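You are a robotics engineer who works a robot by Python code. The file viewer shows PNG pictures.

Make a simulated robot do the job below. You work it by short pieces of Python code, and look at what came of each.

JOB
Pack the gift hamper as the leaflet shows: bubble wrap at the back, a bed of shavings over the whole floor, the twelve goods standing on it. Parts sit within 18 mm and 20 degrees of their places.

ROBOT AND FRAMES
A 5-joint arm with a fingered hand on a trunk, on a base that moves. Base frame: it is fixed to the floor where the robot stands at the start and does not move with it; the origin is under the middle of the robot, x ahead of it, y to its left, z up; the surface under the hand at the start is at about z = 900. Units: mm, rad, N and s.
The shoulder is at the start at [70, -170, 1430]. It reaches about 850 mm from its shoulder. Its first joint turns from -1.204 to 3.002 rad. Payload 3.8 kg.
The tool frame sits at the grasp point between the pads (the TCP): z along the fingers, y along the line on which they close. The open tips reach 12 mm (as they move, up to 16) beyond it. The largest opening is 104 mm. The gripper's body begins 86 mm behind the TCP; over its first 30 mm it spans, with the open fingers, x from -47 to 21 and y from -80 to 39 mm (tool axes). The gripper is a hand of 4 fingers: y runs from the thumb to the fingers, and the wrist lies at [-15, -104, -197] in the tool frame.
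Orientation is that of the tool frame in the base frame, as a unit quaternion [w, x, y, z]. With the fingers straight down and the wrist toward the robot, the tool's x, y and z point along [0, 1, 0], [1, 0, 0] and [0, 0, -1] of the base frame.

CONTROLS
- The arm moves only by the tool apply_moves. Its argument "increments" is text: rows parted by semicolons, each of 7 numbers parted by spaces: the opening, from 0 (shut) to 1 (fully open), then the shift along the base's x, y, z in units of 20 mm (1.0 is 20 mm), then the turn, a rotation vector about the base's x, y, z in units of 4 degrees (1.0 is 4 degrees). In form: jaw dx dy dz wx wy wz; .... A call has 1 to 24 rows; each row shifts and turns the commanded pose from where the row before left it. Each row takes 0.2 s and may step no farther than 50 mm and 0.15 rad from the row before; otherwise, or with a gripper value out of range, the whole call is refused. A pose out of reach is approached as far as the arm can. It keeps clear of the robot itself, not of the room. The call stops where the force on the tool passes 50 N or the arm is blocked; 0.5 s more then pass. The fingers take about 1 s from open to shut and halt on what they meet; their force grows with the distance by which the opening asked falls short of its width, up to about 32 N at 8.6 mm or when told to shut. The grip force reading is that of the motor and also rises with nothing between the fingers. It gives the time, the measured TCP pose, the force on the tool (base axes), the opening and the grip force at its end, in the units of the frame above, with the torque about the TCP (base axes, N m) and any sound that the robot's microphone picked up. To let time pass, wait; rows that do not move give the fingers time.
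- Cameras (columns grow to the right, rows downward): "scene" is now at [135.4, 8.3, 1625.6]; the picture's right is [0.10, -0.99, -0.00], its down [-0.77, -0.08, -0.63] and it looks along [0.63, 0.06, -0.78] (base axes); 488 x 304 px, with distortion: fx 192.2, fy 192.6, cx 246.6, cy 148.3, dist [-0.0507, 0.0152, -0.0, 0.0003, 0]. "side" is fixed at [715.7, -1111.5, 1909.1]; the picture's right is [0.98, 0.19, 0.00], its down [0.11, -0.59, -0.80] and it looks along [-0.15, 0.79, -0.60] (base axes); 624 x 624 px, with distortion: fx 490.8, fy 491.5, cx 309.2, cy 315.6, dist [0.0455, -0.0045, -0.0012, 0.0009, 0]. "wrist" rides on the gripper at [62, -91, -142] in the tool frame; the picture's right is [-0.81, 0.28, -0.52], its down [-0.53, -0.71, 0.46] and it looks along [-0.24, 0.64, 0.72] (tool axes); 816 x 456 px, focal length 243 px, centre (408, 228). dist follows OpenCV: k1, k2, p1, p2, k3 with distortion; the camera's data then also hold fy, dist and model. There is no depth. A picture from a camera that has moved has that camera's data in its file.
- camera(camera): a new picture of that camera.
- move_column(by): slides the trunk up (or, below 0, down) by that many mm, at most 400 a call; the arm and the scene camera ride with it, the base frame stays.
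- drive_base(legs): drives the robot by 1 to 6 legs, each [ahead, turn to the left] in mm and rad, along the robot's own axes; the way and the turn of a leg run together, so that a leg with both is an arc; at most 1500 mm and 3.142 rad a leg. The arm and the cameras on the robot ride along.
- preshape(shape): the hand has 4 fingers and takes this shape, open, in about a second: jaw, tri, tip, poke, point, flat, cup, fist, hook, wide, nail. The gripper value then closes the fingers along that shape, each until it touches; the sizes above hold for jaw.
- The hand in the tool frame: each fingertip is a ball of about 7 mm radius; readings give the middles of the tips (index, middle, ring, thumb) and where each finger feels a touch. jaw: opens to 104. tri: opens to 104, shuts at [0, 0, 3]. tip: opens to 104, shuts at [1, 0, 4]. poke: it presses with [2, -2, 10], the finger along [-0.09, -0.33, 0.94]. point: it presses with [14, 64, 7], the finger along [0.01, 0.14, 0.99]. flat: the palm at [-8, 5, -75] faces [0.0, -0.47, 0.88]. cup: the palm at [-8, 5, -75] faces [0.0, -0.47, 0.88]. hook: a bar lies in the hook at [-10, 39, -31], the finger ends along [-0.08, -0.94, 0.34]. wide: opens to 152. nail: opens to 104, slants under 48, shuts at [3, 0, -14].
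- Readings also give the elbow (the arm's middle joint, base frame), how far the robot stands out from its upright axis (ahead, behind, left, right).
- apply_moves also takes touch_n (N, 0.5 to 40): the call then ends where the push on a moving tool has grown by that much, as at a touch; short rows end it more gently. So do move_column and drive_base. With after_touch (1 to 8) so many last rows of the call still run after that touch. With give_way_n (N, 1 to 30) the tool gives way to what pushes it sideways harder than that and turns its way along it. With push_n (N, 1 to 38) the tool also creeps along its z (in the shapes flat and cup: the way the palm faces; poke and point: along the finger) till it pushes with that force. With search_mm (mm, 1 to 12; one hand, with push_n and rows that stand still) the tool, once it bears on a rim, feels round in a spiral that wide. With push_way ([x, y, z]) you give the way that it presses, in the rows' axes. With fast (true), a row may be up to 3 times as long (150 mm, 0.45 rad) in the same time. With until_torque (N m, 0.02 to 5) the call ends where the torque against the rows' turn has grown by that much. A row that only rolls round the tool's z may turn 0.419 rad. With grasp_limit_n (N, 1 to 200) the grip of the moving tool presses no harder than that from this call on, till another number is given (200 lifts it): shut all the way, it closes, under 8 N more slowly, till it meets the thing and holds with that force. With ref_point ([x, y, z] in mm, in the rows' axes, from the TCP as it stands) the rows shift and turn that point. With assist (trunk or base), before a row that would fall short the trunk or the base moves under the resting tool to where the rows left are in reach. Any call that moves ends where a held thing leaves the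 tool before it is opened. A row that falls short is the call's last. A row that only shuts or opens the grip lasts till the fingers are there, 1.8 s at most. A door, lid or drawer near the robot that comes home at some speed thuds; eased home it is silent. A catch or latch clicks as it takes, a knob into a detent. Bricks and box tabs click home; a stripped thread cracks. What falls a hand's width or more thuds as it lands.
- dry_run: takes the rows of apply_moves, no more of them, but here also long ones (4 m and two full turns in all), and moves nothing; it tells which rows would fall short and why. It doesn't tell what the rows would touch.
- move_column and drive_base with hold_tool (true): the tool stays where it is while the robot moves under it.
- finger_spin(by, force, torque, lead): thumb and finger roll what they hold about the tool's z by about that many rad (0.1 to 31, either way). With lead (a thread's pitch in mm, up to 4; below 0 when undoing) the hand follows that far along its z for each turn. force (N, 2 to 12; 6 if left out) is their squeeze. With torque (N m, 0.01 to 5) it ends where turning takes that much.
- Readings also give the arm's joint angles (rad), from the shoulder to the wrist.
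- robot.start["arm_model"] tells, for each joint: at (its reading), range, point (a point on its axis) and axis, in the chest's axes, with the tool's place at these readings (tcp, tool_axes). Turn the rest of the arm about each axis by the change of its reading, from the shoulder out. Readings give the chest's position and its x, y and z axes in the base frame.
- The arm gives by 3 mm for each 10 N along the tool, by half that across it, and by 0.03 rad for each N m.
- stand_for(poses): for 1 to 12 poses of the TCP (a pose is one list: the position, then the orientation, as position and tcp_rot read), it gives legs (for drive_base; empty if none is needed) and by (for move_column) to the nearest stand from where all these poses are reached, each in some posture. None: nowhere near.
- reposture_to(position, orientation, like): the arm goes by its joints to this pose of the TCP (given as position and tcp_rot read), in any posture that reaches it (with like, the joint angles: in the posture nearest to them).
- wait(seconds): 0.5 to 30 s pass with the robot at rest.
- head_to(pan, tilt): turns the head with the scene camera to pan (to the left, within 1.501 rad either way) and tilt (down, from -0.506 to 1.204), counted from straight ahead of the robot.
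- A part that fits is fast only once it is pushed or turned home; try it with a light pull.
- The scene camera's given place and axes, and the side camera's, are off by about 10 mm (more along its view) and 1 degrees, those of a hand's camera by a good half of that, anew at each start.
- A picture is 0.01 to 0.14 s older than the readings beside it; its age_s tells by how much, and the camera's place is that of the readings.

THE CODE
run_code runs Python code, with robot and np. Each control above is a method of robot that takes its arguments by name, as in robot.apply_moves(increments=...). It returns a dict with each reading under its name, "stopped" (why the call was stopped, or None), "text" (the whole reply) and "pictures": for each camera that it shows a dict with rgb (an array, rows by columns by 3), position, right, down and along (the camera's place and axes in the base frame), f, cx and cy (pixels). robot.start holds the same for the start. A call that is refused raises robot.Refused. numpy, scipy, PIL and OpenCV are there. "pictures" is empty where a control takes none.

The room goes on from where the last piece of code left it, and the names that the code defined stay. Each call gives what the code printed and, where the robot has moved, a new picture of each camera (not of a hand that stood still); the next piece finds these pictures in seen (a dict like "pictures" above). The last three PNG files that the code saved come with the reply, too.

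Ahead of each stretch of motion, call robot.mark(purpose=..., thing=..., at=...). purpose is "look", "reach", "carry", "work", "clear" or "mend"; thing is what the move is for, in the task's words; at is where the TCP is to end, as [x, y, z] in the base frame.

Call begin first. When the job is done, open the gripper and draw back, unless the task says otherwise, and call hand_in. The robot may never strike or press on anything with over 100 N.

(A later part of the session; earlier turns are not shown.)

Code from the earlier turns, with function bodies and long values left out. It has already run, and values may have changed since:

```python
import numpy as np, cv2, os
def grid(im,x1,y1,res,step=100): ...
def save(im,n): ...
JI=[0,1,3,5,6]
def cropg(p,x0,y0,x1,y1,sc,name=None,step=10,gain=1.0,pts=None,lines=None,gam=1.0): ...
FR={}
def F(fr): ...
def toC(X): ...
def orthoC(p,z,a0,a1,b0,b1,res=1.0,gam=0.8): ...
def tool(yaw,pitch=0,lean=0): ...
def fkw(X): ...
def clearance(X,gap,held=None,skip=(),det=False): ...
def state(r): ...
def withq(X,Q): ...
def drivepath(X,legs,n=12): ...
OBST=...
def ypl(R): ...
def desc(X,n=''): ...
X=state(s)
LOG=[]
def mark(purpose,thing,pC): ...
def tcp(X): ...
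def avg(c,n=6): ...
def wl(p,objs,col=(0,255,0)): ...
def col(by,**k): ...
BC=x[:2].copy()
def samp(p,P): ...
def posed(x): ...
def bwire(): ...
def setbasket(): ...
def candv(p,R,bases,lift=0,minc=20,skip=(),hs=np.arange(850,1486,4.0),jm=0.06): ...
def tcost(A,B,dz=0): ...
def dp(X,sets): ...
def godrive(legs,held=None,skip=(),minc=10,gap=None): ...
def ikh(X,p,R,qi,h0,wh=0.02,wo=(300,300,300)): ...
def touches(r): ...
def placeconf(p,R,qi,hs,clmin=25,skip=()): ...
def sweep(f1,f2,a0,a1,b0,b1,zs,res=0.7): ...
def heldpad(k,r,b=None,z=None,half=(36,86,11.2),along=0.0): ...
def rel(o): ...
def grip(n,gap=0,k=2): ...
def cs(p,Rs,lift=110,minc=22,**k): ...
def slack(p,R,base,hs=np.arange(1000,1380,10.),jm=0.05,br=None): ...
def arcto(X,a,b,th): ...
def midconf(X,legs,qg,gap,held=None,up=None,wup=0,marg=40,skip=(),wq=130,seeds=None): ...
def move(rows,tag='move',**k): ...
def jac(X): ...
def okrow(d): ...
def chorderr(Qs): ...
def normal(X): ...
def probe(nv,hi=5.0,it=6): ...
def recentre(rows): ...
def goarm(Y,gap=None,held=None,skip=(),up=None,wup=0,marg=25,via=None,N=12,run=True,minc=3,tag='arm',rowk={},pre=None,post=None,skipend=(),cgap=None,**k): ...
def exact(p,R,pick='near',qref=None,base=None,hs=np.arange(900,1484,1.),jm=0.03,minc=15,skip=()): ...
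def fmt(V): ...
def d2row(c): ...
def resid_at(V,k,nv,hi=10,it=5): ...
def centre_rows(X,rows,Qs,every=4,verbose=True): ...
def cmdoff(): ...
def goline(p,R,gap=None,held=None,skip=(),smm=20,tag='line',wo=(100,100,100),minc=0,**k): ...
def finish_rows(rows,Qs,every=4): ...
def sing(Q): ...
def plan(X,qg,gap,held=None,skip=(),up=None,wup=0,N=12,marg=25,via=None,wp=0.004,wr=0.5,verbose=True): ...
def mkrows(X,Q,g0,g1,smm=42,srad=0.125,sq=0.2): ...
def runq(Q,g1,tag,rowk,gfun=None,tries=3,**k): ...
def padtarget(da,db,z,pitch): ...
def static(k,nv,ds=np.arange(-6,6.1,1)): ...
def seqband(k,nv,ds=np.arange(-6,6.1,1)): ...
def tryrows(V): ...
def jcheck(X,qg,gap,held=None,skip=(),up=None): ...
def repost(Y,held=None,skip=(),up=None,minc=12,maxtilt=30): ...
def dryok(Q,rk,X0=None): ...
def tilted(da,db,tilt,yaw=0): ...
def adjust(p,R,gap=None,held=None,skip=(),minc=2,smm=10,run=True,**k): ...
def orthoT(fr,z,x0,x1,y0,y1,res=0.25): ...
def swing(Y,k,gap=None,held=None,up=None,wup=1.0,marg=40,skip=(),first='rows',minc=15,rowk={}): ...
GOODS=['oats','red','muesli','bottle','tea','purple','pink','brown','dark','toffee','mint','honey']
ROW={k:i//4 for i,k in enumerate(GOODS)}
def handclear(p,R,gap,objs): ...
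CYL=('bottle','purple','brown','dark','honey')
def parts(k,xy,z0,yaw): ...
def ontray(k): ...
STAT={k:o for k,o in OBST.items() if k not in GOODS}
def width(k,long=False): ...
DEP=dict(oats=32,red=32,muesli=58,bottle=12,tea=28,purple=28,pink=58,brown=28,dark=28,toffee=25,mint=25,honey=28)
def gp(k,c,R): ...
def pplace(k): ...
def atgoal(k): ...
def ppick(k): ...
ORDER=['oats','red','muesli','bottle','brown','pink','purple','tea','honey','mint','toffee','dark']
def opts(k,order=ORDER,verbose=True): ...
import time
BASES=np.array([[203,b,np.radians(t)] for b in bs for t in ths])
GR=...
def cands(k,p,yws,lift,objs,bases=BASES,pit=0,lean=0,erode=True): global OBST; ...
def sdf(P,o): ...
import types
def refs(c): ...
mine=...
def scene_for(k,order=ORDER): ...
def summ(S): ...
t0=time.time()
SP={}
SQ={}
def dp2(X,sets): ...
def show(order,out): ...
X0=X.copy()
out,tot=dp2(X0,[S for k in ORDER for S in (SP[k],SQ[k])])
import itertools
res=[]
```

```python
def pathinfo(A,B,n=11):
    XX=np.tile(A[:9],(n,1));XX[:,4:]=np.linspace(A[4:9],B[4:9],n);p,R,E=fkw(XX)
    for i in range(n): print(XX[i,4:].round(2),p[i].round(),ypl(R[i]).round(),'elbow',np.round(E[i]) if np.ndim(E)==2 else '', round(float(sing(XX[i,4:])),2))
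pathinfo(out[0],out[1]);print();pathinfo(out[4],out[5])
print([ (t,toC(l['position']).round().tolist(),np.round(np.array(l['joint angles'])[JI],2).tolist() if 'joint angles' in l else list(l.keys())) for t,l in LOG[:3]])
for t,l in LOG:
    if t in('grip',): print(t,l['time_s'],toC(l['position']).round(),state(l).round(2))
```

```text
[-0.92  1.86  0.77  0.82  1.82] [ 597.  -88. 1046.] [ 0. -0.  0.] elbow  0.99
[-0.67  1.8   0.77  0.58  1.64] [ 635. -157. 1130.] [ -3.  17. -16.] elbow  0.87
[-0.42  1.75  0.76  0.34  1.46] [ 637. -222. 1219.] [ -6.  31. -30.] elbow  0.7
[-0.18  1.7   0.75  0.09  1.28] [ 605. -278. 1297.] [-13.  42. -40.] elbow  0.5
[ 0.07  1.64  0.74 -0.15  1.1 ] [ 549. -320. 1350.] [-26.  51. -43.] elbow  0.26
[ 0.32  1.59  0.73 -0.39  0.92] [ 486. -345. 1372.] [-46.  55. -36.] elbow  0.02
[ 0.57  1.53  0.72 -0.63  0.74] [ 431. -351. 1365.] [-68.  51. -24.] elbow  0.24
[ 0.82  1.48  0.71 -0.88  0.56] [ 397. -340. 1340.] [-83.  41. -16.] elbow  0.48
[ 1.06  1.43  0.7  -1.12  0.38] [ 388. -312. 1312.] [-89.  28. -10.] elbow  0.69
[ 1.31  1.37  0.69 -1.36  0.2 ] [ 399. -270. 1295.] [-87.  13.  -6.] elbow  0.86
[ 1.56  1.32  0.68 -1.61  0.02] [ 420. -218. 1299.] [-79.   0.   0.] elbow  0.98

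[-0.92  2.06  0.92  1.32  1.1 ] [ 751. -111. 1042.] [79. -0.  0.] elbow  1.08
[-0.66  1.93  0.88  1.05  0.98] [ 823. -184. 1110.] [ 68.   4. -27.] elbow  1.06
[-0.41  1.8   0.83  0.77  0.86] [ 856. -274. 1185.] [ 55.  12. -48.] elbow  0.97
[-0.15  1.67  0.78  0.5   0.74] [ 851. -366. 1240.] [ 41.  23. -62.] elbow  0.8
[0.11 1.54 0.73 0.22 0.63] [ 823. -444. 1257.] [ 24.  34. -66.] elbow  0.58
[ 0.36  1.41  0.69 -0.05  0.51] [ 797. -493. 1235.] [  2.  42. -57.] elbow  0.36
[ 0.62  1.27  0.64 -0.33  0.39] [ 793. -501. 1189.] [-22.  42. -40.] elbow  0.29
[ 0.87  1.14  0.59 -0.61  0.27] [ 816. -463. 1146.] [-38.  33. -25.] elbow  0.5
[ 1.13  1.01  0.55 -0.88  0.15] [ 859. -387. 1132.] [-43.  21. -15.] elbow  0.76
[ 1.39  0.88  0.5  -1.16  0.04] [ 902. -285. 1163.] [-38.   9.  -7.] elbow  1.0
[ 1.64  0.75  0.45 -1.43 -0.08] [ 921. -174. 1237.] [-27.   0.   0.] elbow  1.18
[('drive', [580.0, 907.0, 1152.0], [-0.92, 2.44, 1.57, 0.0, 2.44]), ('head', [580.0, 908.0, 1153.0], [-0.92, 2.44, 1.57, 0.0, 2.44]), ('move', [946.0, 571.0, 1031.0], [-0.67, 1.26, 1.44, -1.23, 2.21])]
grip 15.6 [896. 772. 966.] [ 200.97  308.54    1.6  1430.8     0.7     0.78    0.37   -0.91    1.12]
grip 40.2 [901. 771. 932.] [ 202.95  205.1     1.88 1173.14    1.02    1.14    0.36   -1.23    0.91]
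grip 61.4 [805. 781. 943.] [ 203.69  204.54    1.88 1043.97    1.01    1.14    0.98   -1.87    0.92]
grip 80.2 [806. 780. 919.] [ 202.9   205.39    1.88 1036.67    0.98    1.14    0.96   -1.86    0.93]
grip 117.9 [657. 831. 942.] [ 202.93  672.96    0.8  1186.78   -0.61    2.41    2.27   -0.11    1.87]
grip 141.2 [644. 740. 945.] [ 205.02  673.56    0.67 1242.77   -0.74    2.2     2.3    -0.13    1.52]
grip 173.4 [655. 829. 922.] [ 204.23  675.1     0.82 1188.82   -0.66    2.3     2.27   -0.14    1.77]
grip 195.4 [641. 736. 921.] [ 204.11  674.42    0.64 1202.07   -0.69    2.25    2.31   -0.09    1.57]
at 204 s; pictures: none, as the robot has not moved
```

```python
def pairbest(k,pit,lean,yp,yq,bases=BASES,n=1,order=ORDER):
    o=scene_for(k,order)
    A=cands(k,ppick(k),yp,125,o,bases=bases,pit=pit,lean=lean);B=cands(k,pplace(k),[y+0.8 for y in yq],65 if ROW[k]==0 else 100,o,pit=pit,lean=lean)
    if not len(A) or not len(B): return None
    C=tcost(A[:,:9],B[:,:9])+1.0*np.linalg.norm(A[:,None,4:9]-B[None,:,4:9],axis=-1);i,j=np.unravel_index(C.argmin(),C.shape)
    return C[i,j],A[i],B[j]
def f1(s): return '(%d,%d,%.0f) h%d %s y%d'%(s[0],s[1],np.degrees(s[2]),s[3],s[4:9].round(2),s[9])
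t0=time.time()
for k in ('oats','muesli'):
    for pit in (0,8,15):
        for lean in (-25,-12,0,12,25):
            r_=pairbest(k,pit,lean,GR[k][0],GR[k][1])
            if r_: print(k,pit,lean,round(r_[0],1),f1(r_[1]),'->',f1(r_[2]))
print(time.time()-t0)
```

```text
oats 0 -25 3.2 (203,620,45) h1167 [ 2.22  1.98  0.94 -1.7  -1.6 ] y0 -> (203,620,45) h1198 [ 1.25  1.01  0.74 -1.42 -0.26] y0
oats 0 -12 3.2 (203,620,35) h1158 [ 2.18  1.81  0.73 -1.78 -1.43] y0 -> (203,620,50) h1163 [ 1.57  1.13  0.5  -1.4  -0.34] y0
oats 0 0 8.2 (203,420,-18) h1325 [-0.79  2.26  1.76  0.05  2.03] y0 -> (203,420,30) h1251 [ 1.42  0.43  0.49 -1.28  0.1 ] y0
oats 0 12 8.9 (203,200,-7) h1333 [-0.74  2.23  2.31 -0.43  2.28] y0 -> (203,200,53) h1178 [ 1.55  0.62  0.45 -1.34  0.35] y0
oats 0 25 3.2 (203,520,0) h1326 [-0.82  1.73  0.87  1.05  2.02] y0 -> (203,520,53) h1327 [-0.91  1.8   0.6   0.7   2.76] y0
oats 8 -25 3.3 (203,620,42) h1156 [ 2.37  1.91  1.04 -1.74 -1.64] y0 -> (203,620,42) h1148 [ 1.24  0.98  0.91 -1.44 -0.22] y0
oats 8 -12 3.1 (203,620,35) h1161 [ 2.34  1.81  0.82 -1.8  -1.49] y0 -> (203,620,35) h1122 [ 1.53  0.8   0.65 -1.39 -0.25] y0
oats 8 0 7.7 (203,300,-12) h1329 [-0.71  2.11  2.21 -0.46  1.96] y0 -> (203,300,45) h1225 [ 1.2   0.59  0.93 -1.43  0.29] y0
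oats 8 12 3.2 (203,580,-5) h1274 [-0.73  1.81  0.87  0.94  1.88] y0 -> (203,580,35) h1277 [-0.99  2.19  0.79  0.46  2.76] y0
oats 8 25 3.2 (203,540,-2) h1270 [-0.68  1.74  0.83  1.12  1.99] y0 -> (203,540,42) h1268 [-0.79  1.96  0.81  0.53  2.72] y0
oats 15 -25 3.5 (203,620,40) h1132 [ 2.48  1.83  1.11 -1.78 -1.65] y0 -> (203,620,40) h1119 [ 1.22  0.94  1.03 -1.42 -0.17] y0
oats 15 -12 3.2 (203,660,18) h1044 [ 2.38  1.44  0.55 -1.72 -1.35] y0 -> (203,660,18) h1137 [ 1.53  0.49  0.55 -1.15 -0.23] y0
oats 15 0 3.8 (203,640,-2) h1275 [-0.66  1.7   0.75  0.86  1.67] y0 -> (203,640,38) h1354 [-1.05  2.05  0.92  0.1   2.55] y0
oats 15 12 3.4 (203,580,-7) h1243 [-0.61  1.8   0.94  0.91  1.85] y0 -> (203,580,32) h1252 [-0.88  2.21  0.96  0.27  2.7 ] y0
oats 15 25 3.3 (203,540,-5) h1244 [-0.57  1.72  0.9   1.09  1.95] y0 -> (203,540,40) h1248 [-0.69  1.96  0.97  0.36  2.63] y0
muesli 0 -25 6.7 (203,400,12) h1327 [-0.82  1.79  0.96  1.06  0.65] y79 -> (203,400,42) h1256 [ 1.09  0.89  0.81 -1.38 -0.12] y0
muesli 0 -12 6.9 (203,80,15) h1318 [-0.72  2.17  1.85  0.32  1.2 ] y79 -> (203,80,65) h1277 [ 1.09  0.93  0.75 -1.45  0.3 ] y0
muesli 0 0 7.1 (203,60,18) h1302 [-0.73  2.22  1.73  0.57  1.39] y79 -> (203,60,55) h1266 [ 1.26  0.7   0.65 -1.36  0.33] y0
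muesli 0 12 7.8 (203,0,25) h1305 [-0.76  2.19  1.66  0.71  1.58] y79 -> (203,0,58) h1182 [ 1.54  0.69  0.45 -1.32  0.37] y0
muesli 0 25 4.6 (203,180,28) h1329 [-1.04  1.95  0.98  1.42  1.41] y79 -> (203,180,65) h1405 [-0.98  1.73  0.81  0.35  2.87] y0
muesli 8 -25 6.5 (203,60,15) h1300 [-0.59  1.95  2.03  0.08  0.97] y79 -> (203,60,78) h1235 [ 0.83  1.19  0.9  -1.52  0.38] y0
muesli 8 -12 6.7 (203,20,20) h1316 [-0.65  2.01  1.94  0.24  1.18] y79 -> (203,20,72) h1242 [ 0.99  1.03  0.89 -1.46  0.42] y0
muesli 8 0 6.7 (203,300,20) h1317 [-0.9   1.82  0.89  1.36  1.02] y79 -> (203,300,20) h1200 [ 1.46  0.3   0.53 -1.21  0.05] y0
muesli 8 12 5.0 (203,280,30) h1316 [-0.99  1.72  0.64  1.64  1.13] y79 -> (203,280,55) h1417 [-1.06  1.86  0.96  0.09  2.73] y0
muesli 8 25 4.3 (203,180,35) h1343 [-1.01  1.72  0.85  1.55  1.32] y79 -> (203,180,55) h1355 [-0.89  1.92  1.06  0.11  2.85] y0
muesli 15 -25 5.5 (203,280,12) h1344 [-0.67  1.66  1.31  0.87  0.7 ] y79 -> (203,280,53) h1395 [ 0.43  0.95  1.13 -1.16  0.56] y0
muesli 15 -12 5.7 (203,180,15) h1336 [-0.7   1.79  1.5   0.77  0.95] y79 -> (203,180,53) h1417 [ 0.57  0.8   1.07 -1.09  0.6 ] y0
muesli 15 0 6.5 (203,-100,30) h1279 [-0.56  1.97  1.96  0.31  1.46] y79 -> (203,-100,80) h1215 [ 1.04  1.05  0.83 -1.3   0.59] y0
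muesli 15 12 4.9 (203,240,30) h1325 [-0.9   1.67  0.78  1.57  1.14] y79 -> (203,240,42) h1353 [-1.07  2.25  1.14 -0.11  2.91] y0
muesli 15 25 4.5 (203,120,32) h1324 [-0.86  1.75  1.07  1.43  1.38] y79 -> (203,120,55) h1328 [-0.87  2.02  1.2  -0.12  2.89] y0
25.679381608963013
at 204 s; pictures: none, as the robot has not moved
```

```python
DEP.update(muesli=50,pink=50)
def gp(k,c,R): return c+R@np.array([8 if k in CYL+('red',) else 3,0,-3])
def variants(k,order=ORDER,leans=(-24,-12,0,12,20,28),pits=(0,)):
    i=order.index(k);placed=dict(STAT);left={}
    for j in order[:i]: placed.update(atgoal(j))
    for j in order[i+1:]: left.update(ontray(j))
    o=scene_for(k,order);long=k in('tea','mint','toffee');w=width(k,long);A=[];B=[]
    for pit in pits:
      for lean in leans:
        g=(w+14.6)/np.cos(np.radians(pit))-15.4
        yp=[y for y in GR[k][0] if handclear(gp(k,ppick(k),tool(y,pit,lean)),tool(y,pit,lean),g+16,left)[0]>=2]
        yq=[y+0.8 for y in GR[k][1] if handclear(gp(k,pplace(k),tool(y+.8,pit,lean)),tool(y+.8,pit,lean),g+8,placed)[0]>=1.5]
        if not yp or not yq: continue
        a=cands(k,ppick(k),yp,125,o,pit=pit,lean=lean);b=cands(k,pplace(k),yq,65 if ROW[k]==0 else 100,o,pit=pit,lean=lean)
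        if len(a) and len(b):
            A.append(np.c_[a,np.full(len(a),pit),np.full(len(a),lean)]);B.append(np.c_[b,np.full(len(b),pit),np.full(len(b),lean)])
    return np.vstack(A),np.vstack(B)
DA={0:83,1:-1,2:-76}
bs=np.arange(-100,701,20.);ths=np.arange(-25,111,2.5);BASES=np.array([[203,b,np.radians(t)] for b in bs for t in ths])
cands.__defaults__=(BASES,0,0,True)
GR['bottle']=(list(range(-45,106,15)),[-30,-15,0,15,30]);GR['purple']=(list(range(-45,106,15)),[60,75,90]);GR['dark']=(list(range(-45,106,15)),[75,90,105])
t0=time.time()
for k in ORDER:
    SP[k],SQ[k]=variants(k,leans=(-12,0,12) if (k in CYL and k!='bottle') or ROW[k]==2 else (-24,-12,0,12,20,28),pits=(0,8) if k=='pink' else (0,))
    print(k,len(SP[k]),len(SQ[k]),sorted(set(map(tuple,SP[k][:,10:12].astype(int).tolist()))))
print(time.time()-t0)
```

```text
oats 332 1490 [(0, -24), (0, -12), (0, 0), (0, 12), (0, 20), (0, 28)]
red 1093 1418 [(0, -24), (0, -12), (0, 0), (0, 12), (0, 20), (0, 28)]
muesli 357 1363 [(0, -24), (0, -12), (0, 0), (0, 12), (0, 20), (0, 28)]
bottle 3914 5996 [(0, -24), (0, -12), (0, 0), (0, 12), (0, 20), (0, 28)]
brown 1811 1325 [(0, -12), (0, 0), (0, 12)]
pink 2052 4235 [(0, -24), (0, -12), (0, 0), (0, 12), (0, 20), (0, 28), (8, -24), (8, -12), (8, 0), (8, 12), (8, 20), (8, 28)]
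purple 1132 1204 [(0, -12), (0, 0)]
tea 256 524 [(0, -24), (0, -12), (0, 0)]
honey 1394 1597 [(0, -12), (0, 0), (0, 12)]
mint 227 415 [(0, -12), (0, 0)]
toffee 303 636 [(0, -12), (0, 0), (0, 12)]
dark 2562 1740 [(0, -12), (0, 0), (0, 12)]
59.29967021942139
at 204 s; pictures: none, as the robot has not moved
```

```python
def tc2(A,B,held):
    A=A.astype(np.float32);B=B.astype(np.float32)
    db=np.abs(A[:,None,1]-B[None,:,1]);same=db<1;t1=np.abs(A[:,None,2]-np.pi/2);t2=np.abs(B[None,:,2]-np.pi/2)
    turn=np.where(same,np.abs(A[:,None,2]-B[None,:,2]),t1+t2);nseg=np.where(same,turn>0.01,1+(t1>0.01)*1.0+(t2>0.01))
    from scipy.spatial.distance import cdist
    C=db/400+turn*1.6+0.5*nseg+(1.5 if held else 0.8)*cdist(A[:,4:9],B[:,4:9])+np.abs(A[:,None,3]-B[None,:,3])/250
    if held: C=C+1000*((A[:,None,10]!=B[None,:,10])|(A[:,None,11]!=B[None,:,11]))+0.03*np.abs(B[None,:,11])+0.1*B[None,:,10]
    return C
def dp3(X,order,SP,SQ):
    prev=np.atleast_2d(X).copy();cost=np.zeros(1);back=[];sets=[]
    for k in order:
        for S,held in ((SP[k],False),(SQ[k],True)):
            C=cost[:,None]+tc2(prev,S,held);back.append(C.argmin(0));cost=C.min(0);prev=S;sets.append(S)
    i=cost.argmin();tot=cost[i];out=[]
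    for S,b in zip(sets[::-1],back[::-1]): out.append(S[i]);i=b[i]
    return out[::-1],tot
def show(order,out):
    for i,k in enumerate(order):
        for nm,s in (('pick',out[2*i]),('place',out[2*i+1])):
            print('%-7s %-5s b %4d th %5.1f h %4d q %s yaw %d pit %d lean %d'%(k,nm,s[1],np.degrees(s[2]),s[3],s[4:9].round(2),s[9],s[10],s[11]))
t0=time.time()
out,tot=dp3(X0,ORDER,SP,SQ);print(tot,time.time()-t0);show(ORDER,out)
```

```text
78.22831638486161 10.562663793563843
oats    pick  b  420 th -10.0 h 1312 q [-0.73  1.92  1.42  0.68  2.13] yaw 0 pit 0 lean 28
oats    place b  420 th  55.0 h 1351 q [-0.9   1.84  0.82  0.47  2.86] yaw 0 pit 0 lean 28
red     pick  b  420 th  20.0 h 1323 q [-0.89  1.84  0.82  0.63  2.53] yaw -15 pit 0 lean 20
red     place b  420 th  45.0 h 1324 q [-1.    2.06  0.7   0.61  2.88] yaw 0 pit 0 lean 20
muesli  pick  b  420 th  15.0 h 1326 q [-0.84  1.75  0.8   1.19  0.65] yaw 79 pit 0 lean -24
muesli  place b  240 th  90.0 h 1126 q [ 1.26  1.71  0.55 -1.46 -0.18] yaw 0 pit 0 lean -24
bottle  pick  b  240 th  90.0 h 1137 q [ 1.64  2.38  0.62 -1.39 -0.71] yaw -15 pit 0 lean -24
bottle  place b  240 th  90.0 h 1183 q [ 1.59  1.81  0.57 -1.39 -0.66] yaw 15 pit 0 lean -24
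brown   pick  b  480 th  52.5 h 1131 q [ 2.18  2.12  1.05 -1.81 -1.23] yaw -15 pit 0 lean -12
brown   place b  260 th  90.0 h 1180 q [ 2.26  1.91  0.76 -1.85 -1.63] yaw 60 pit 0 lean -12
pink    pick  b  220 th  90.0 h 1146 q [ 2.04  2.11  0.84 -1.63 -0.7 ] yaw 0 pit 0 lean 0
pink    place b  440 th  90.0 h 1144 q [ 1.96  2.03  0.77 -1.6  -0.6 ] yaw 0 pit 0 lean 0
purple  pick  b   40 th  90.0 h 1165 q [ 2.02  2.27  0.86 -1.57 -0.58] yaw -15 pit 0 lean 0
purple  place b   40 th  90.0 h 1021 q [ 2.05  1.24  0.53 -1.79 -0.81] yaw 60 pit 0 lean 0
tea     pick  b  320 th  60.0 h 1153 q [ 2.2   2.11  1.01 -1.78 -1.28] yaw -4 pit 0 lean -12
tea     place b  320 th  60.0 h 1314 q [-0.86  1.88  0.99  0.75  1.33] yaw 90 pit 0 lean -12
honey   pick  b  320 th  15.0 h 1320 q [-1.01  1.72  0.9   1.11  1.06] yaw 60 pit 0 lean 0
honey   place b  320 th  42.5 h 1315 q [-0.93  1.79  0.96  0.96  1.32] yaw 75 pit 0 lean 0
mint    pick  b  320 th  12.5 h 1335 q [-0.96  1.85  1.2   0.26  1.98] yaw 3 pit 0 lean 0
mint    place b  320 th  42.5 h 1267 q [-0.89  1.98  1.01  1.07  1.3 ] yaw 90 pit 0 lean 0
toffee  pick  b  320 th -10.0 h 1265 q [-0.84  2.02  1.26  0.75  1.49] yaw 29 pit 0 lean 0
toffee  place b  320 th  45.0 h 1252 q [-0.82  2.07  1.16  0.92  1.45] yaw 90 pit 0 lean 0
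dark    pick  b  320 th  20.0 h 1248 q [-0.96  1.73  0.62  0.73  1.68] yaw 15 pit 0 lean -12
dark    place b  320 th  50.0 h 1247 q [-0.78  2.07  1.32  0.73  1.19] yaw 105 pit 0 lean -12
at 204 s; pictures: none, as the robot has not moved
```

```python
def fam(S,f): return S[S[:,4]<-0.2] if f=='B' else S[S[:,4]>0.6]
for f in 'BA':
    print(f,{k:(len(fam(SP[k],f)),len(fam(SQ[k],f))) for k in ORDER})
SPB={k:fam(SP[k],'B') for k in ORDER};SQB={k:fam(SQ[k],'B') for k in ORDER}
for k in ORDER: print(k,sorted(set(map(tuple,SPB[k][:,10:12].astype(int).tolist()))&set(map(tuple,SQB[k][:,10:12].astype(int).tolist()))))
try:
    out,tot=dp3(X0,ORDER,SPB,SQB);print(tot);show(ORDER,out)
except Exception as e: print(e)
```

```text
B {'oats': (272, 67), 'red': (393, 47), 'muesli': (345, 58), 'bottle': (1023, 134), 'brown': (1701, 823), 'pink': (651, 629), 'purple': (614, 928), 'tea': (131, 457), 'honey': (1172, 1308), 'mint': (184, 415), 'toffee': (303, 633), 'dark': (2096, 1695)}
A {'oats': (53, 1423), 'red': (700, 1371), 'muesli': (0, 1305), 'bottle': (2891, 5862), 'brown': (59, 502), 'pink': (1401, 3600), 'purple': (518, 276), 'tea': (125, 67), 'honey': (152, 289), 'mint': (43, 0), 'toffee': (0, 3), 'dark': (466, 45)}
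oats [(0, 20), (0, 28)]
red [(0, 20), (0, 28)]
muesli [(0, 20), (0, 28)]
bottle [(0, 0), (0, 12), (0, 20), (0, 28)]
brown [(0, -12), (0, 0)]
pink [(0, 12), (0, 20), (0, 28), (8, -12), (8, 0), (8, 12), (8, 20), (8, 28)]
purple [(0, -12), (0, 0)]
tea [(0, -24), (0, -12), (0, 0)]
honey [(0, -12), (0, 0), (0, 12)]
mint [(0, -12), (0, 0)]
toffee [(0, -12), (0, 0), (0, 12)]
dark [(0, -12), (0, 0), (0, 12)]
78.7956197922315
oats    pick  b  440 th  -7.5 h 1328 q [-0.76  1.86  1.31  0.75  2.09] yaw 0 pit 0 lean 28
oats    place b  440 th  52.5 h 1333 q [-0.89  1.88  0.8   0.52  2.86] yaw 0 pit 0 lean 28
red     pick  b  440 th  25.0 h 1326 q [-0.9   1.73  0.63  0.76  2.48] yaw -15 pit 0 lean 20
red     place b  440 th  47.5 h 1337 q [-1.    1.97  0.65  0.65  2.82] yaw 0 pit 0 lean 20
muesli  pick  b  200 th  27.5 h 1304 q [-1.04  1.96  0.85  1.59  1.45] yaw 79 pit 0 lean 28
muesli  place b  200 th  60.0 h 1378 q [-0.92  1.79  0.83  0.4   2.88] yaw 0 pit 0 lean 28
bottle  pick  b  200 th  15.0 h 1327 q [-0.85  2.08  1.04  0.71  1.87] yaw 30 pit 0 lean 0
bottle  place b  200 th  47.5 h 1338 q [-1.06  2.14  0.59  0.78  2.39] yaw 30 pit 0 lean 0
brown   pick  b  200 th  -7.5 h 1323 q [-0.85  2.14  1.79  0.5   1.18] yaw 60 pit 0 lean 0
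brown   place b  200 th  50.0 h 1310 q [-0.9   1.88  0.95  0.74  1.73] yaw 60 pit 0 lean 0
pink    pick  b  200 th  37.5 h 1331 q [-0.79  1.69  1.05  0.45  2.48] yaw 0 pit 0 lean 28
pink    place b  200 th  50.0 h 1355 q [-0.88  1.89  1.36 -0.01  2.83] yaw 0 pit 0 lean 28
purple  pick  b  200 th  30.0 h 1327 q [-1.02  1.73  0.69  0.55  1.83] yaw 15 pit 0 lean -12
purple  place b  200 th  52.5 h 1327 q [-0.96  2.19  1.28  0.2   1.95] yaw 60 pit 0 lean -12
tea     pick  b  320 th  -5.0 h 1333 q [-1.02  2.16  1.36  0.02  2.03] yaw -4 pit 0 lean -12
tea     place b  320 th  57.5 h 1289 q [-0.84  1.95  1.01  0.77  1.37] yaw 90 pit 0 lean -12
honey   pick  b  320 th  10.0 h 1291 q [-0.98  1.84  0.96  1.11  1.11] yaw 60 pit 0 lean 0
honey   place b  320 th  40.0 h 1296 q [-0.91  1.86  0.98  0.96  1.35] yaw 75 pit 0 lean 0
mint    pick  b  320 th  12.5 h 1335 q [-0.96  1.85  1.2   0.26  1.98] yaw 3 pit 0 lean 0
mint    place b  320 th  42.5 h 1267 q [-0.89  1.98  1.01  1.07  1.3 ] yaw 90 pit 0 lean 0
toffee  pick  b  320 th -10.0 h 1265 q [-0.84  2.02  1.26  0.75  1.49] yaw 29 pit 0 lean 0
toffee  place b  320 th  45.0 h 1252 q [-0.82  2.07  1.16  0.92  1.45] yaw 90 pit 0 lean 0
dark    pick  b  320 th  20.0 h 1248 q [-0.96  1.73  0.62  0.73  1.68] yaw 15 pit 0 lean -12
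dark    place b  320 th  50.0 h 1247 q [-0.78  2.07  1.32  0.73  1.19] yaw 105 pit 0 lean -12
at 204 s; pictures: none, as the robot has not moved
```

```python
def sub(D,k,b):
    S=D[k];m=np.abs(S[:,1]-b)<1
    if ROW[k]>0: m&=np.abs(S[:,11])<=12
    return S[m]
for b2 in range(160,361,20):
    A={k:(SPB[k] if k in('oats','red') else sub(SPB,k,b2)) for k in ORDER};B={k:(SQB[k] if k in('oats','red') else sub(SQB,k,b2)) for k in ORDER}
    bad=[k for k in ORDER if not set(map(tuple,A[k][:,10:12].tolist()))&set(map(tuple,B[k][:,10:12].tolist()))]
    if bad: print(b2,bad);continue
    o_,t_=dp3(X0,ORDER,A,B);print(b2,round(t_,1));
    if b2 in(240,260,280): show(ORDER,o_)
for k in ORDER[:4]:
    for ln in (0,12,20,28):
        print(k,ln,'pick',summ(SPB[k][SPB[k][:,11]==ln]),'| place',np.unique(SQB[k][SQB[k][:,11]==ln][:,1]))
```

```text
160 ['muesli', 'pink', 'tea']
180 ['muesli', 'pink']
200 ['pink']
220 ['pink', 'purple']
240 ['pink', 'purple']
260 ['pink', 'purple']
280 ['muesli', 'purple']
300 ['muesli', 'bottle', 'purple']
320 ['muesli', 'bottle', 'purple']
340 ['muesli', 'bottle', 'purple', 'dark']
360 ['muesli', 'bottle', 'purple', 'dark']
oats 0 pick -20:400..540 -10:560..600 | place []
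oats 12 pick -20:400..400 -10:200..220,500..560 0:580..580 | place []
oats 20 pick -10:180..220,460..520 | place [380. 400. 420. 440. 460. 480. 500. 520. 540.]
oats 28 pick -10:180..240,400..480 0:520..520 | place [300. 320. 340. 360. 380. 400. 420. 440. 460. 480. 500. 520.]
red 0 pick 30:0..60,240..260 | place []
red 12 pick 10:280..320,360..440 20:460..460 40:-80..-60,200..200 | place []
red 20 pick 10:240..400 20:420..440 40:-20..140 | place [360. 380. 400. 420. 440. 460.]
red 28 pick 10:260..360 20:380..400 50:-80..80 | place [300. 320. 340. 360. 380. 400. 420.]
muesli 0 pick 10:200..300 20:20..20,340..340 | place []
muesli 12 pick 20:60..120,240..300 30:-80..-60 | place []
muesli 20 pick 20:120..260 30:-40..20 | place [220. 240. 260. 280. 300. 320. 340. 360.]
muesli 28 pick 30:0..40,160..160 | place [200. 220. 240. 260. 280. 300. 320. 340.]
bottle 0 pick 10:100..160,200..260,300..300 20:-60..-60,-20..140,200..200 30:-80..20,80..80 | place [200. 220. 240.]
bottle 12 pick 10:100..120,160..240,280..300 20:-80..-40,40..60,160..180,240..240 30:-80..40,100..100 | place [  0.  20.  40.  60. 120. 140. 160. 180. 200. 220.]
bottle 20 pick 10:60..320 20:-80..-60,-20..100,180..200,260..260 30:-80..20,100..100 40:-80..-40,20..20 | place [-40. -20.   0.  20.  40.  60.  80. 100. 120. 140. 160. 220. 240. 260. 280.]
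bottle 28 pick 10:100..240,280..280 20:-80..140,200..220,280..280 30:-80..40,120..120 40:0..20 50:-80..-80 | place [-80. -60. -40. -20.   0.  20.  40.  60.  80. 100. 160. 180. 200. 220. 240.]
at 204 s; pictures: none, as the robot has not moved
```

```python
def legsim(s,legs,n=12):
    P=[np.array(s[:3],float)]
    for d,t in legs:
        a,b,th=P[-1];u=np.linspace(0,1,n+1)[1:];ch=d*u*np.sinc(t*u/2/np.pi);P+=list(np.c_[a+ch*np.cos(th+t*u/2),b+ch*np.sin(th+t*u/2),th+t*u])
    return np.array(P)
def route(s,g,nl=(2,3)):
    from scipy.optimize import minimize
    rng=np.random.default_rng(0);res=[];am=max(s[0],g[0])+1
    for n in nl:
        for _ in range(25):
            x0=np.c_[rng.normal(0,1,n),rng.normal(0,0.6,n)].ravel();L=lambda x:x.reshape(-1,2)*[300,1]
            f=lambda x:np.sum(np.sqrt((L(x)[:,0]/400)**2+(L(x)[:,1]*1.6)**2+1e-4))+0.5*n
            so=minimize(f,x0,method='SLSQP',constraints=[dict(type='eq',fun=lambda x:(legsim(s,L(x))[-1]-g)/[100,100,1]),dict(type='ineq',fun=lambda x:(am-legsim(s,L(x))[:,0])/100)])
            if so.success: res.append((round(so.fun,2),np.round(L(so.x),3).tolist()))
    res.sort();return res[0][1],res[0][0]
def installscene(k,order=ORDER):
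    global OBST
    OBST=scene_for(k,order)
# the goods as parts in my obstacle list
for k in GOODS: OBST.pop(k,None)
for k in GOODS: OBST.update(ontray(k))
def options(k,p,yws,leans,lift,base=None,pit=0,ths=np.arange(-30,111,1.0),skip=()):
    b=X[:2] if base is None else base;BS=np.array([[b[0],b[1],np.radians(t)] for t in ths]);out={}
    for ln in leans:
        for y in yws:
            R=tool(y,pit,ln);S=candv(gp(k,p,R),R,BS,lift=lift,minc=15,jm=0.05,skip=skip,hs=np.arange(850,1486,2.0))
            if len(S): S=S[(S[:,4]<-0.2)&(S[:,6]>0.36)]
            if len(S): out[(ln,y)]=S
    return out
def pr(O,step=3):
    for key,S in O.items(): print('  ',key,' '.join('%d:h%d'%(np.degrees(s[2]).round(),s[3]) for s in S[::step]),'| mid q',S[len(S)//2,4:].round(2))
for k in ('oats','red'):
    print(k,'pick');pr(options(k,ppick(k),GR[k][0][:1],(16,20,24),125,base=(203,450),skip=(k,)))
    print(k,'place');pr(options(k,pplace(k),[0.8],(16,20,24),65,base=(203,450)))
legs,c=route(X[:3],np.array([203,450,np.radians(-9)]));print(legs,c)
print(legsim(X,legs)[::4].round(2))
```

```text
oats pick
   (16, 0) -20:h1039 -19:h1194 -17:h935 -16:h1267 -14:h886 -13:h1313 -11:h860 -10:h1349 | mid q [-0.73  2.11  1.46  0.55  2.11]
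   (20, 0) -18:h1018 -17:h1210 -15:h934 -14:h1275 -12:h891 -11:h1319 -9:h867 | mid q [-0.41  2.44  0.71  1.53  2.58]
   (24, 0) -17:h1055 -16:h1193 -14:h952 -13:h1265 -11:h906 -10:h1311 -8:h879 -7:h1346 | mid q [-0.72  2.01  1.35  0.73  2.14]
oats place
   (16, 0.8) 53:h1389 56:h1402 59:h1414 | mid q [-1.09  1.85  0.78  0.39  2.83]
   (20, 0.8) 46:h1324 49:h1346 52:h1365 55:h1382 58:h1397 61:h1410 | mid q [-1.02  1.86  0.79  0.44  2.83]
   (24, 0.8) 46:h1297 49:h1324 52:h1347 55:h1367 58:h1384 61:h1399 | mid q [-0.95  1.83  0.77  0.49  2.82]
red pick
   (16, -15) 11:h1132 13:h1228 16:h1265 19:h1293 22:h1314 25:h1332 28:h1345 32:h1358 | mid q [-0.95  1.85  0.67  0.72  2.52]
   (20, -15) 15:h1145 17:h1232 20:h1267 23:h1291 26:h1309 29:h1321 32:h1328 | mid q [-0.9   1.8   0.58  0.83  2.52]
   (24, -15) 20:h1203 23:h1247 26:h1268 29:h1279 | mid q [-0.85  1.76  0.45  0.98  2.55]
red place
   (16, 0.8) 38:h1255 41:h1303 44:h1332 47:h1354 50:h1372 53:h1387 56:h1399 59:h1408 62:h1414 | mid q [-1.06  1.89  0.64  0.59  2.77]
   (20, 0.8) 41:h1211 43:h1284 46:h1317 49:h1342 52:h1361 55:h1376 58:h1387 61:h1395 | mid q [-0.99  1.87  0.6   0.66  2.77]
   (24, 0.8) 45:h1261 48:h1303 51:h1329 54:h1349 57:h1363 60:h1371 | mid q [-0.93  1.8   0.54  0.75  2.76]
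[[-579.727, -0.294], [516.698, -0.5]] 4.04
[[ 203.65  674.28    0.64]
 [  42.88  567.2     0.54]
 [-127.59  476.36    0.44]
 [-306.14  402.64    0.34]
 [-139.85  446.74    0.18]
 [  31.45  462.65    0.01]
 [ 203.01  449.91   -0.16]]
at 204 s; pictures: none, as the robot has not moved
```

```python
mark('clear','shavings',tcp(X)+[0,0,120])
r=col(120)
FR['wBed']=('wrist',avg('wrist',4))
legs,c=route(X[:3],np.array([203,450,np.radians(-10)]),nl=(3,));print(legs,c)
k='oats';LEAN=20
Rk=tool(0,0,LEAN);pk=gp(k,ppick(k),Rk)
Yk=exact(pk,Rk,base=np.array([203,450,np.radians(-10)]),qref=np.array([-.8,2,1.3,.6,2.1]),skip=(k,));desc(Yk,'pick')
DP=drivepath(X,legs);print(clearance(DP,76,None,(),True)[:4],DP[:,0].min())
Y1=withq(X,Yk[4:])[0];desc(Y1,'now');jcheck(X,Yk[4:],76)
DP=drivepath(Y1,legs);print(clearance(DP,76,None,(),True)[:4])
p=F('wBed');save(grid(orthoC(p,928,BC[0]-130,BC[0]+130,BC[1]-200,BC[1]+200,0.4),BC[0]+130,BC[1]+200,0.4,20),'a.png')
```

```text
col t 206.3 stop None tcpC [ 912.5  358.  1063.9] ypl [ 1. -0.  0.] F [ 0.9 -0.   0.1] gap 75.4 gf 0.1 base [204.9 673.8] 36.47 h 1469.6 q [-1.1   1.79  1.21 -0.01  2.32] []
[[-341.409, -0.09], [-37.799, -0.516], [318.624, -0.205]] 4.06
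pick base [203. 450.] -10.0 h 1332.0 q [-0.78  1.95  1.39  0.6   2.05] tcp [ 597.   -89.  1047.3] ypl [ 0. -0. 20.] elbow [ 295.  -59. 1399.]
[('oats', (1, 16, 'hand6')), ('basket#n', (47, 5, 'hand5')), ('basket#N', (53, 4, 'hand5')), ('toffee', (83, 36, 'hand0'))] -114.19575317861185
now base [205. 674.] 36.5 h 1470.0 q [-0.78  1.95  1.39  0.6   2.05] tcp [ 867.1  588.3 1184.9] ypl [46.5 -0.  20. ] elbow [ 637.  390. 1537.]
 joint line: len 270.0 dev 24.0 sink 0.0 tilt None [('basket#n', (53, 0, 'hand15')), ('basket#N', (58, 0, 'hand15')), ('basket#l', (71, 13, 'hand0')), ('basket#L', (76, 12, 'hand0'))]
[('muesli#t', (92, 36, 'hand10')), ('oats', (93, 32, 'hand10')), ('muesli', (134, 36, 'hand10')), ('brown', (153, 36, 'hand10'))]
at 206 s; pictures: scene, wrist, side, a.png
```

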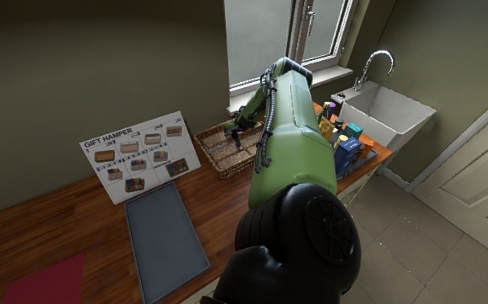

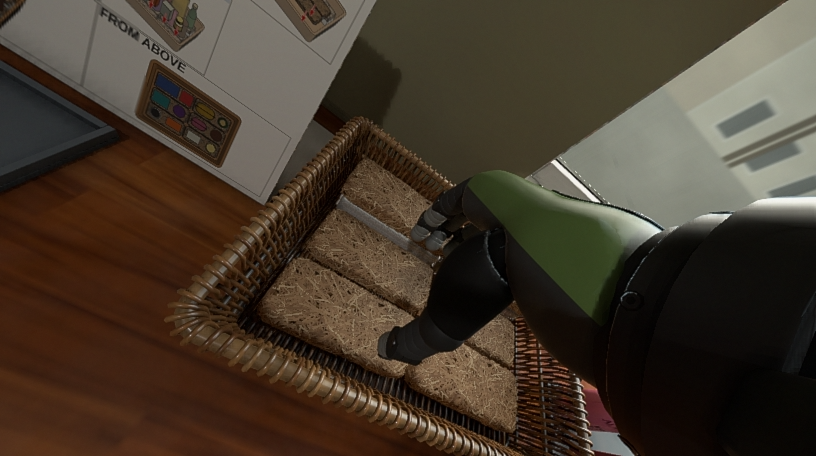

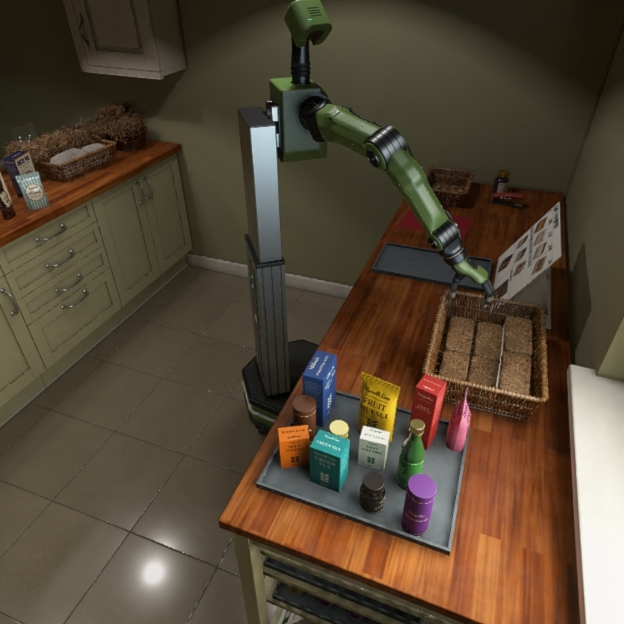

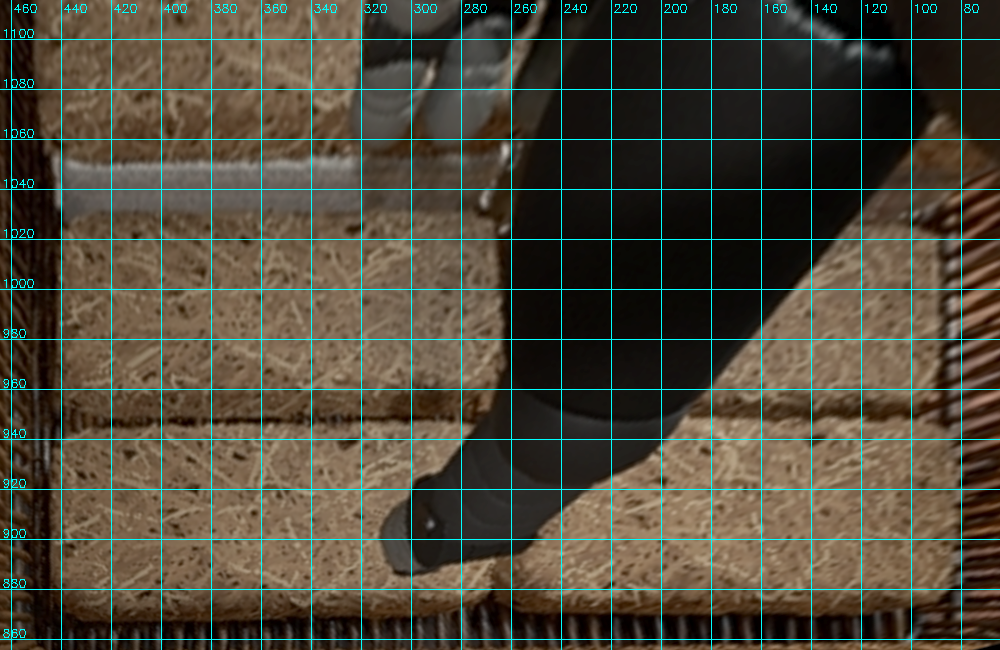

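```python
mark('reach','porridge oats box',pk)
r=repost(Y1)
legs,c=route(X[:3],np.array([201,450,np.radians(-10.5)]),nl=(3,));print(legs)
r=godrive(legs)
FR['w50']=('wrist',avg('wrist',3));FR['s50']=('side',avg('side',3));FR['c50']=('scene',avg('scene',3))
p=F('w50');save(cropg(p,100,60,660,456,3,gam=0.6,lines=wl(p,[OBST[k] for k in GOODS])),'b.png')
```

```text
joint line: len 270.0 dev 24.0 sink 0.0 tilt None [('basket#n', (53, 0, 'hand15')), ('basket#N', (58, 0, 'hand15')), ('basket#l', (71, 13, 'hand0')), ('basket#L', (76, 12, 'hand0'))]
repost t 208.0 stop None tcpC [ 867.1  587.6 1183.9] ypl [46.5 -0.2 19.8] F [-0.1 -0.5 -0.3] gap 75.4 gf 0.0 base [205.  672.8] 36.47 h 1469.1 q [-0.79  1.95  1.39  0.6   2.05] []
   off by [ 0.  -0.7 -1. ] [-0.  0.  0. -0.  0.]
[[-338.88, -0.097], [-36.829, -0.514], [314.379, -0.208]]
 drive [[-338.88, -0.1], [-36.83, -0.51], [314.38, -0.21]] a max 205.0 [('oats', (92, 32, 'hand10')), ('muesli#t', (95, 36, 'hand11')), ('muesli', (136, 36, 'hand10'))]
drive t 213.9 stop None tcpC [ 595.2  -84.  1184.9] ypl [ 0.6  0.  20. ] F [ 0.6 -1.4  0.3] gap 75.4 gf 0.1 base [194.5 450.7] -9.32 h 1469.8 q [-0.78  1.95  1.39  0.6   2.05] []
at 214 s; pictures: scene, wrist, side, b.png
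```

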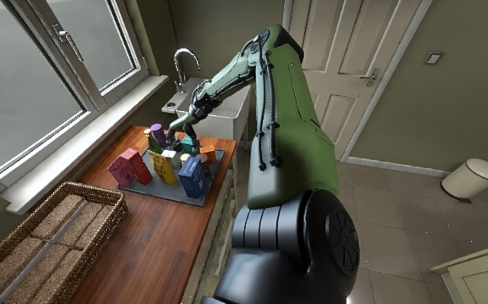

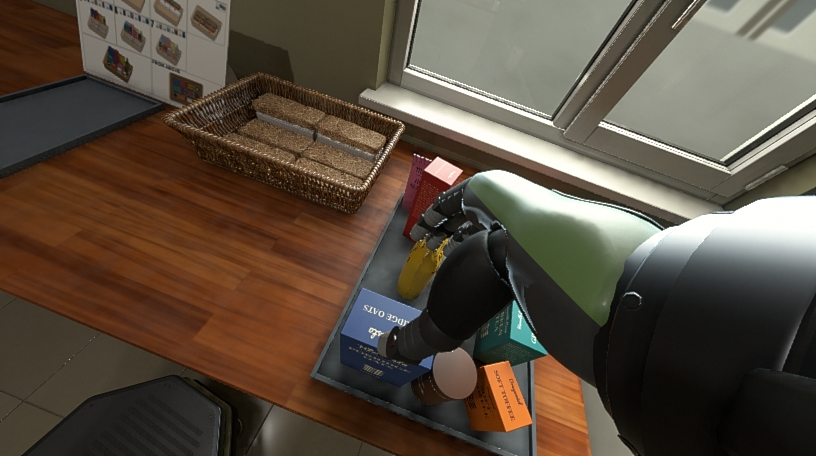

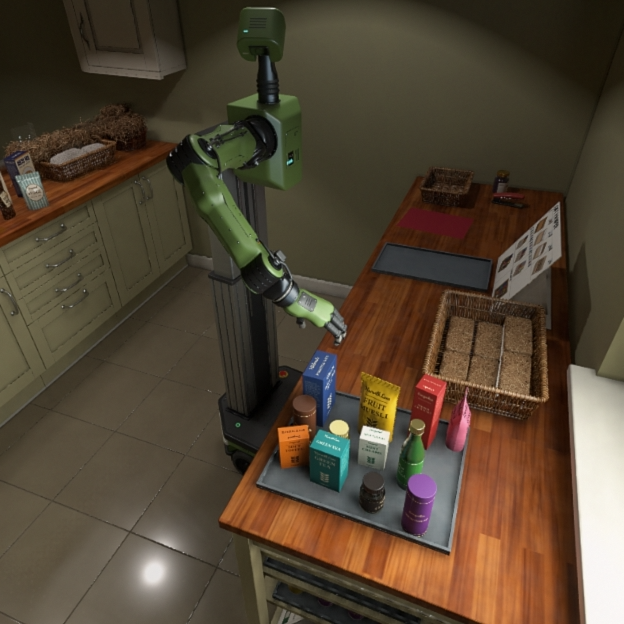

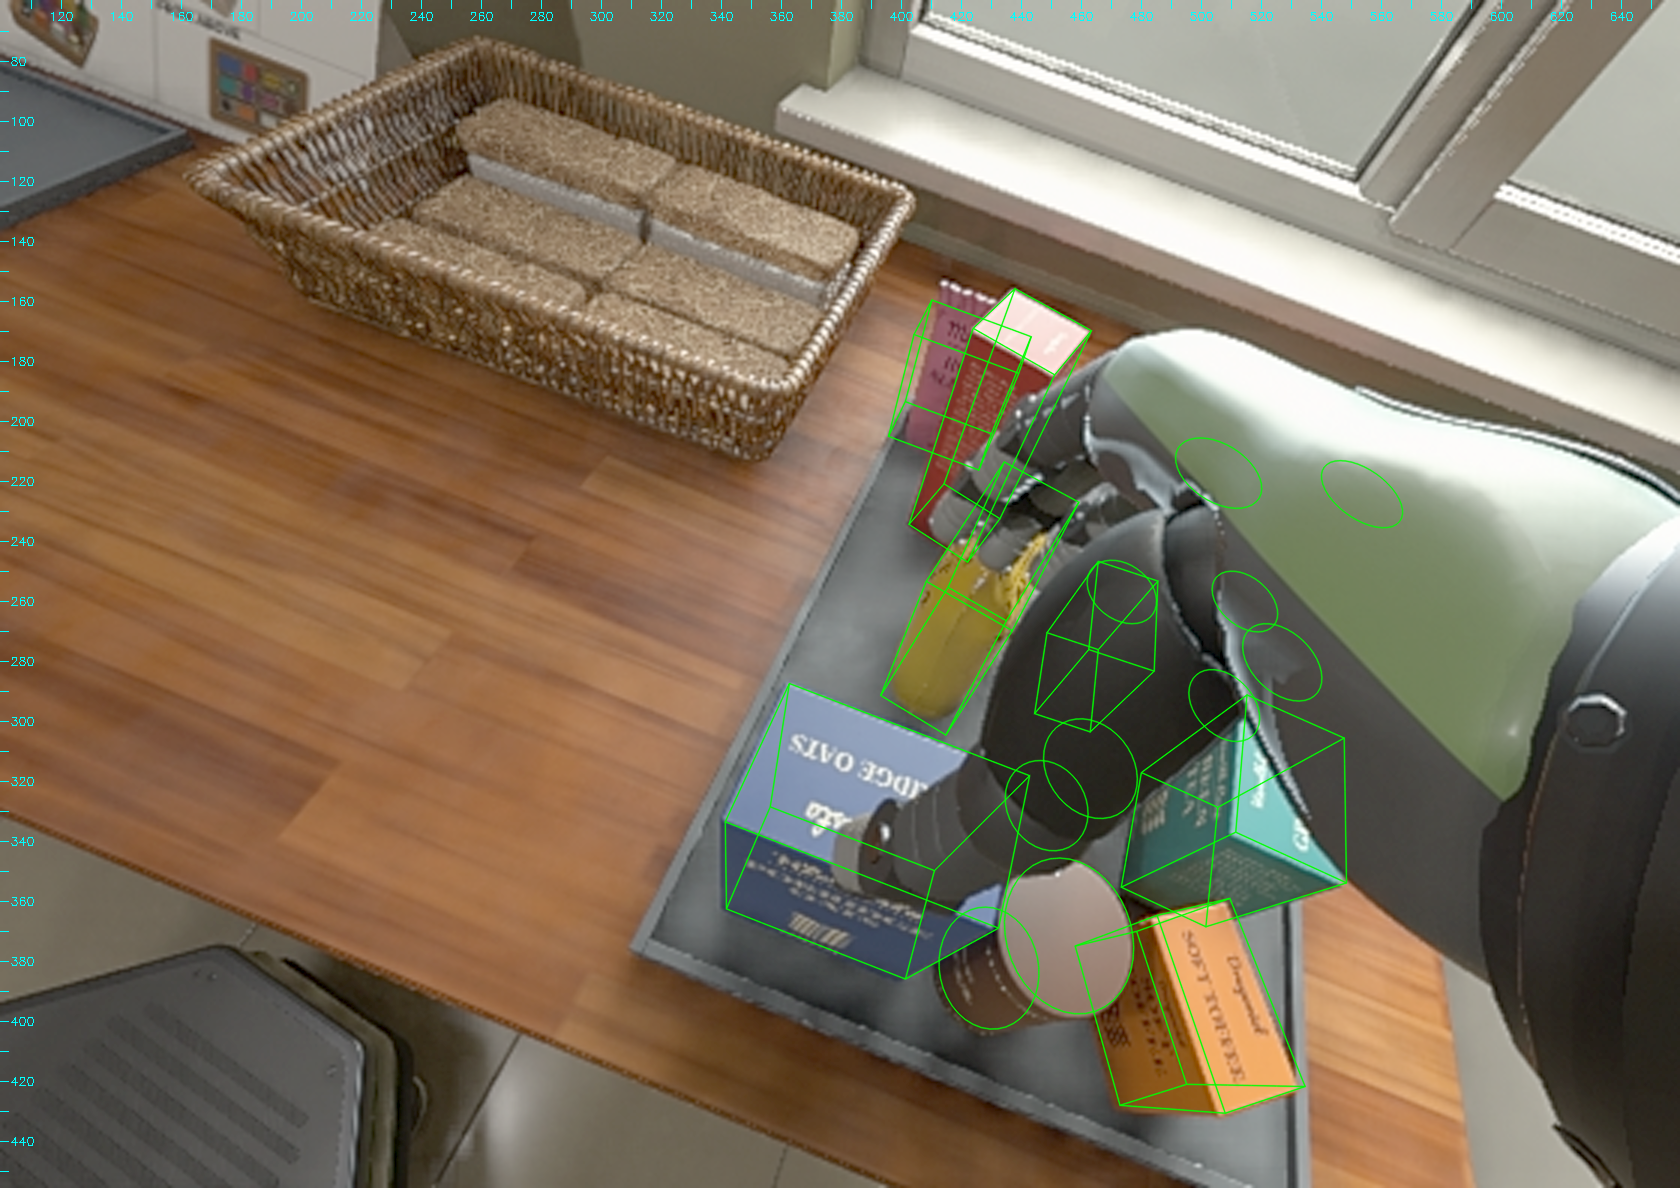

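```python
for kk in ('oats','red'):
    print(kk,'place');pr(options(kk,pplace(kk),[0.8],(20,24),65))
print('red pick');pr(options('red',ppick('red'),[-15],(20,24),125,skip=('red',)))
Y=X.copy();Y[3]+=pk[2]-tcp(X)[2];print(clearance(np.linspace(X,Y,10),75,None,(),True)[:4])
r=col(pk[2]-tcp(X)[2])
if not r['stopped'] and np.linalg.norm(r['force'])<2.5:
    r=grip(14)
print(r['fingertips'])
FR['w51']=('wrist',avg('wrist',3));FR['s51']=('side',avg('side',3))
p=F('w51');save(cropg(p,250,150,600,456,3,gam=0.6,lines=wl(p,[OBST['oats']])),'b.png')
```

```text
oats place
   (20, 0.8) 71:h1415 74:h1414 50:h1333 53:h1352 56:h1369 59:h1383 62:h1395 65:h1405 | mid q [-1.03  1.88  0.72  0.5   2.85]
   (24, 0.8) 70:h1402 48:h1290 51:h1317 54:h1339 57:h1358 60:h1373 63:h1386 66:h1396 | mid q [-0.96  1.83  0.69  0.55  2.83]
red place
   (20, 0.8) 47:h1271 50:h1308 53:h1330 56:h1344 59:h1352 | mid q [-1.    1.85  0.47  0.78  2.79]
red pick
   (20, -15) 19:h1184 21:h1235 24:h1263 27:h1281 30:h1290 | mid q [-0.91  1.82  0.48  0.92  2.56]
[('oats', (9, 8, 'hand0')), ('muesli#t', (41, 8, 'hand7')), ('muesli', (47, 9, 'hand11')), ('brown', (54, 9, 'hand10'))]
col t 216.0 stop None tcpC [ 596.3  -82.2 1047.9] ypl [ 0.6 -0.1 19.9] F [-0.1 -0.3 -0.4] gap 75.4 gf 0.1 base [196.1 451.7] -9.31 h 1333.4 q [-0.78  1.94  1.39  0.6   2.05] []
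grip t 217.8 stop None tcpC [ 595.1  -83.2 1047.6] ypl [ 0.8 -0.  19.9] F [1.2 0.  0.4] gap 49.1 gf 13.9 base [194.9 450.7] -9.31 h 1333.1 q [-0.78  1.94  1.39  0.6   2.04] ['mean force: [0.47, -0.12, -0.12]', 'touch: [[6.0, 28.3, 4.8], [-10.7, 27.3, 4.0], [-27.7, 26.9, 0.5], [0.7, -27.0, 2.9]]', "joints allow a turn about the tool's z of: [0.0, 0.0]"]
[[5.8, 33.3, 4.5], [-10.1, 32.4, 4.1], [-27.9, 33.2, 0.2], [-0.4, -31.5, 2.9]]
at 218 s; pictures: scene, wrist, side, b.png
```

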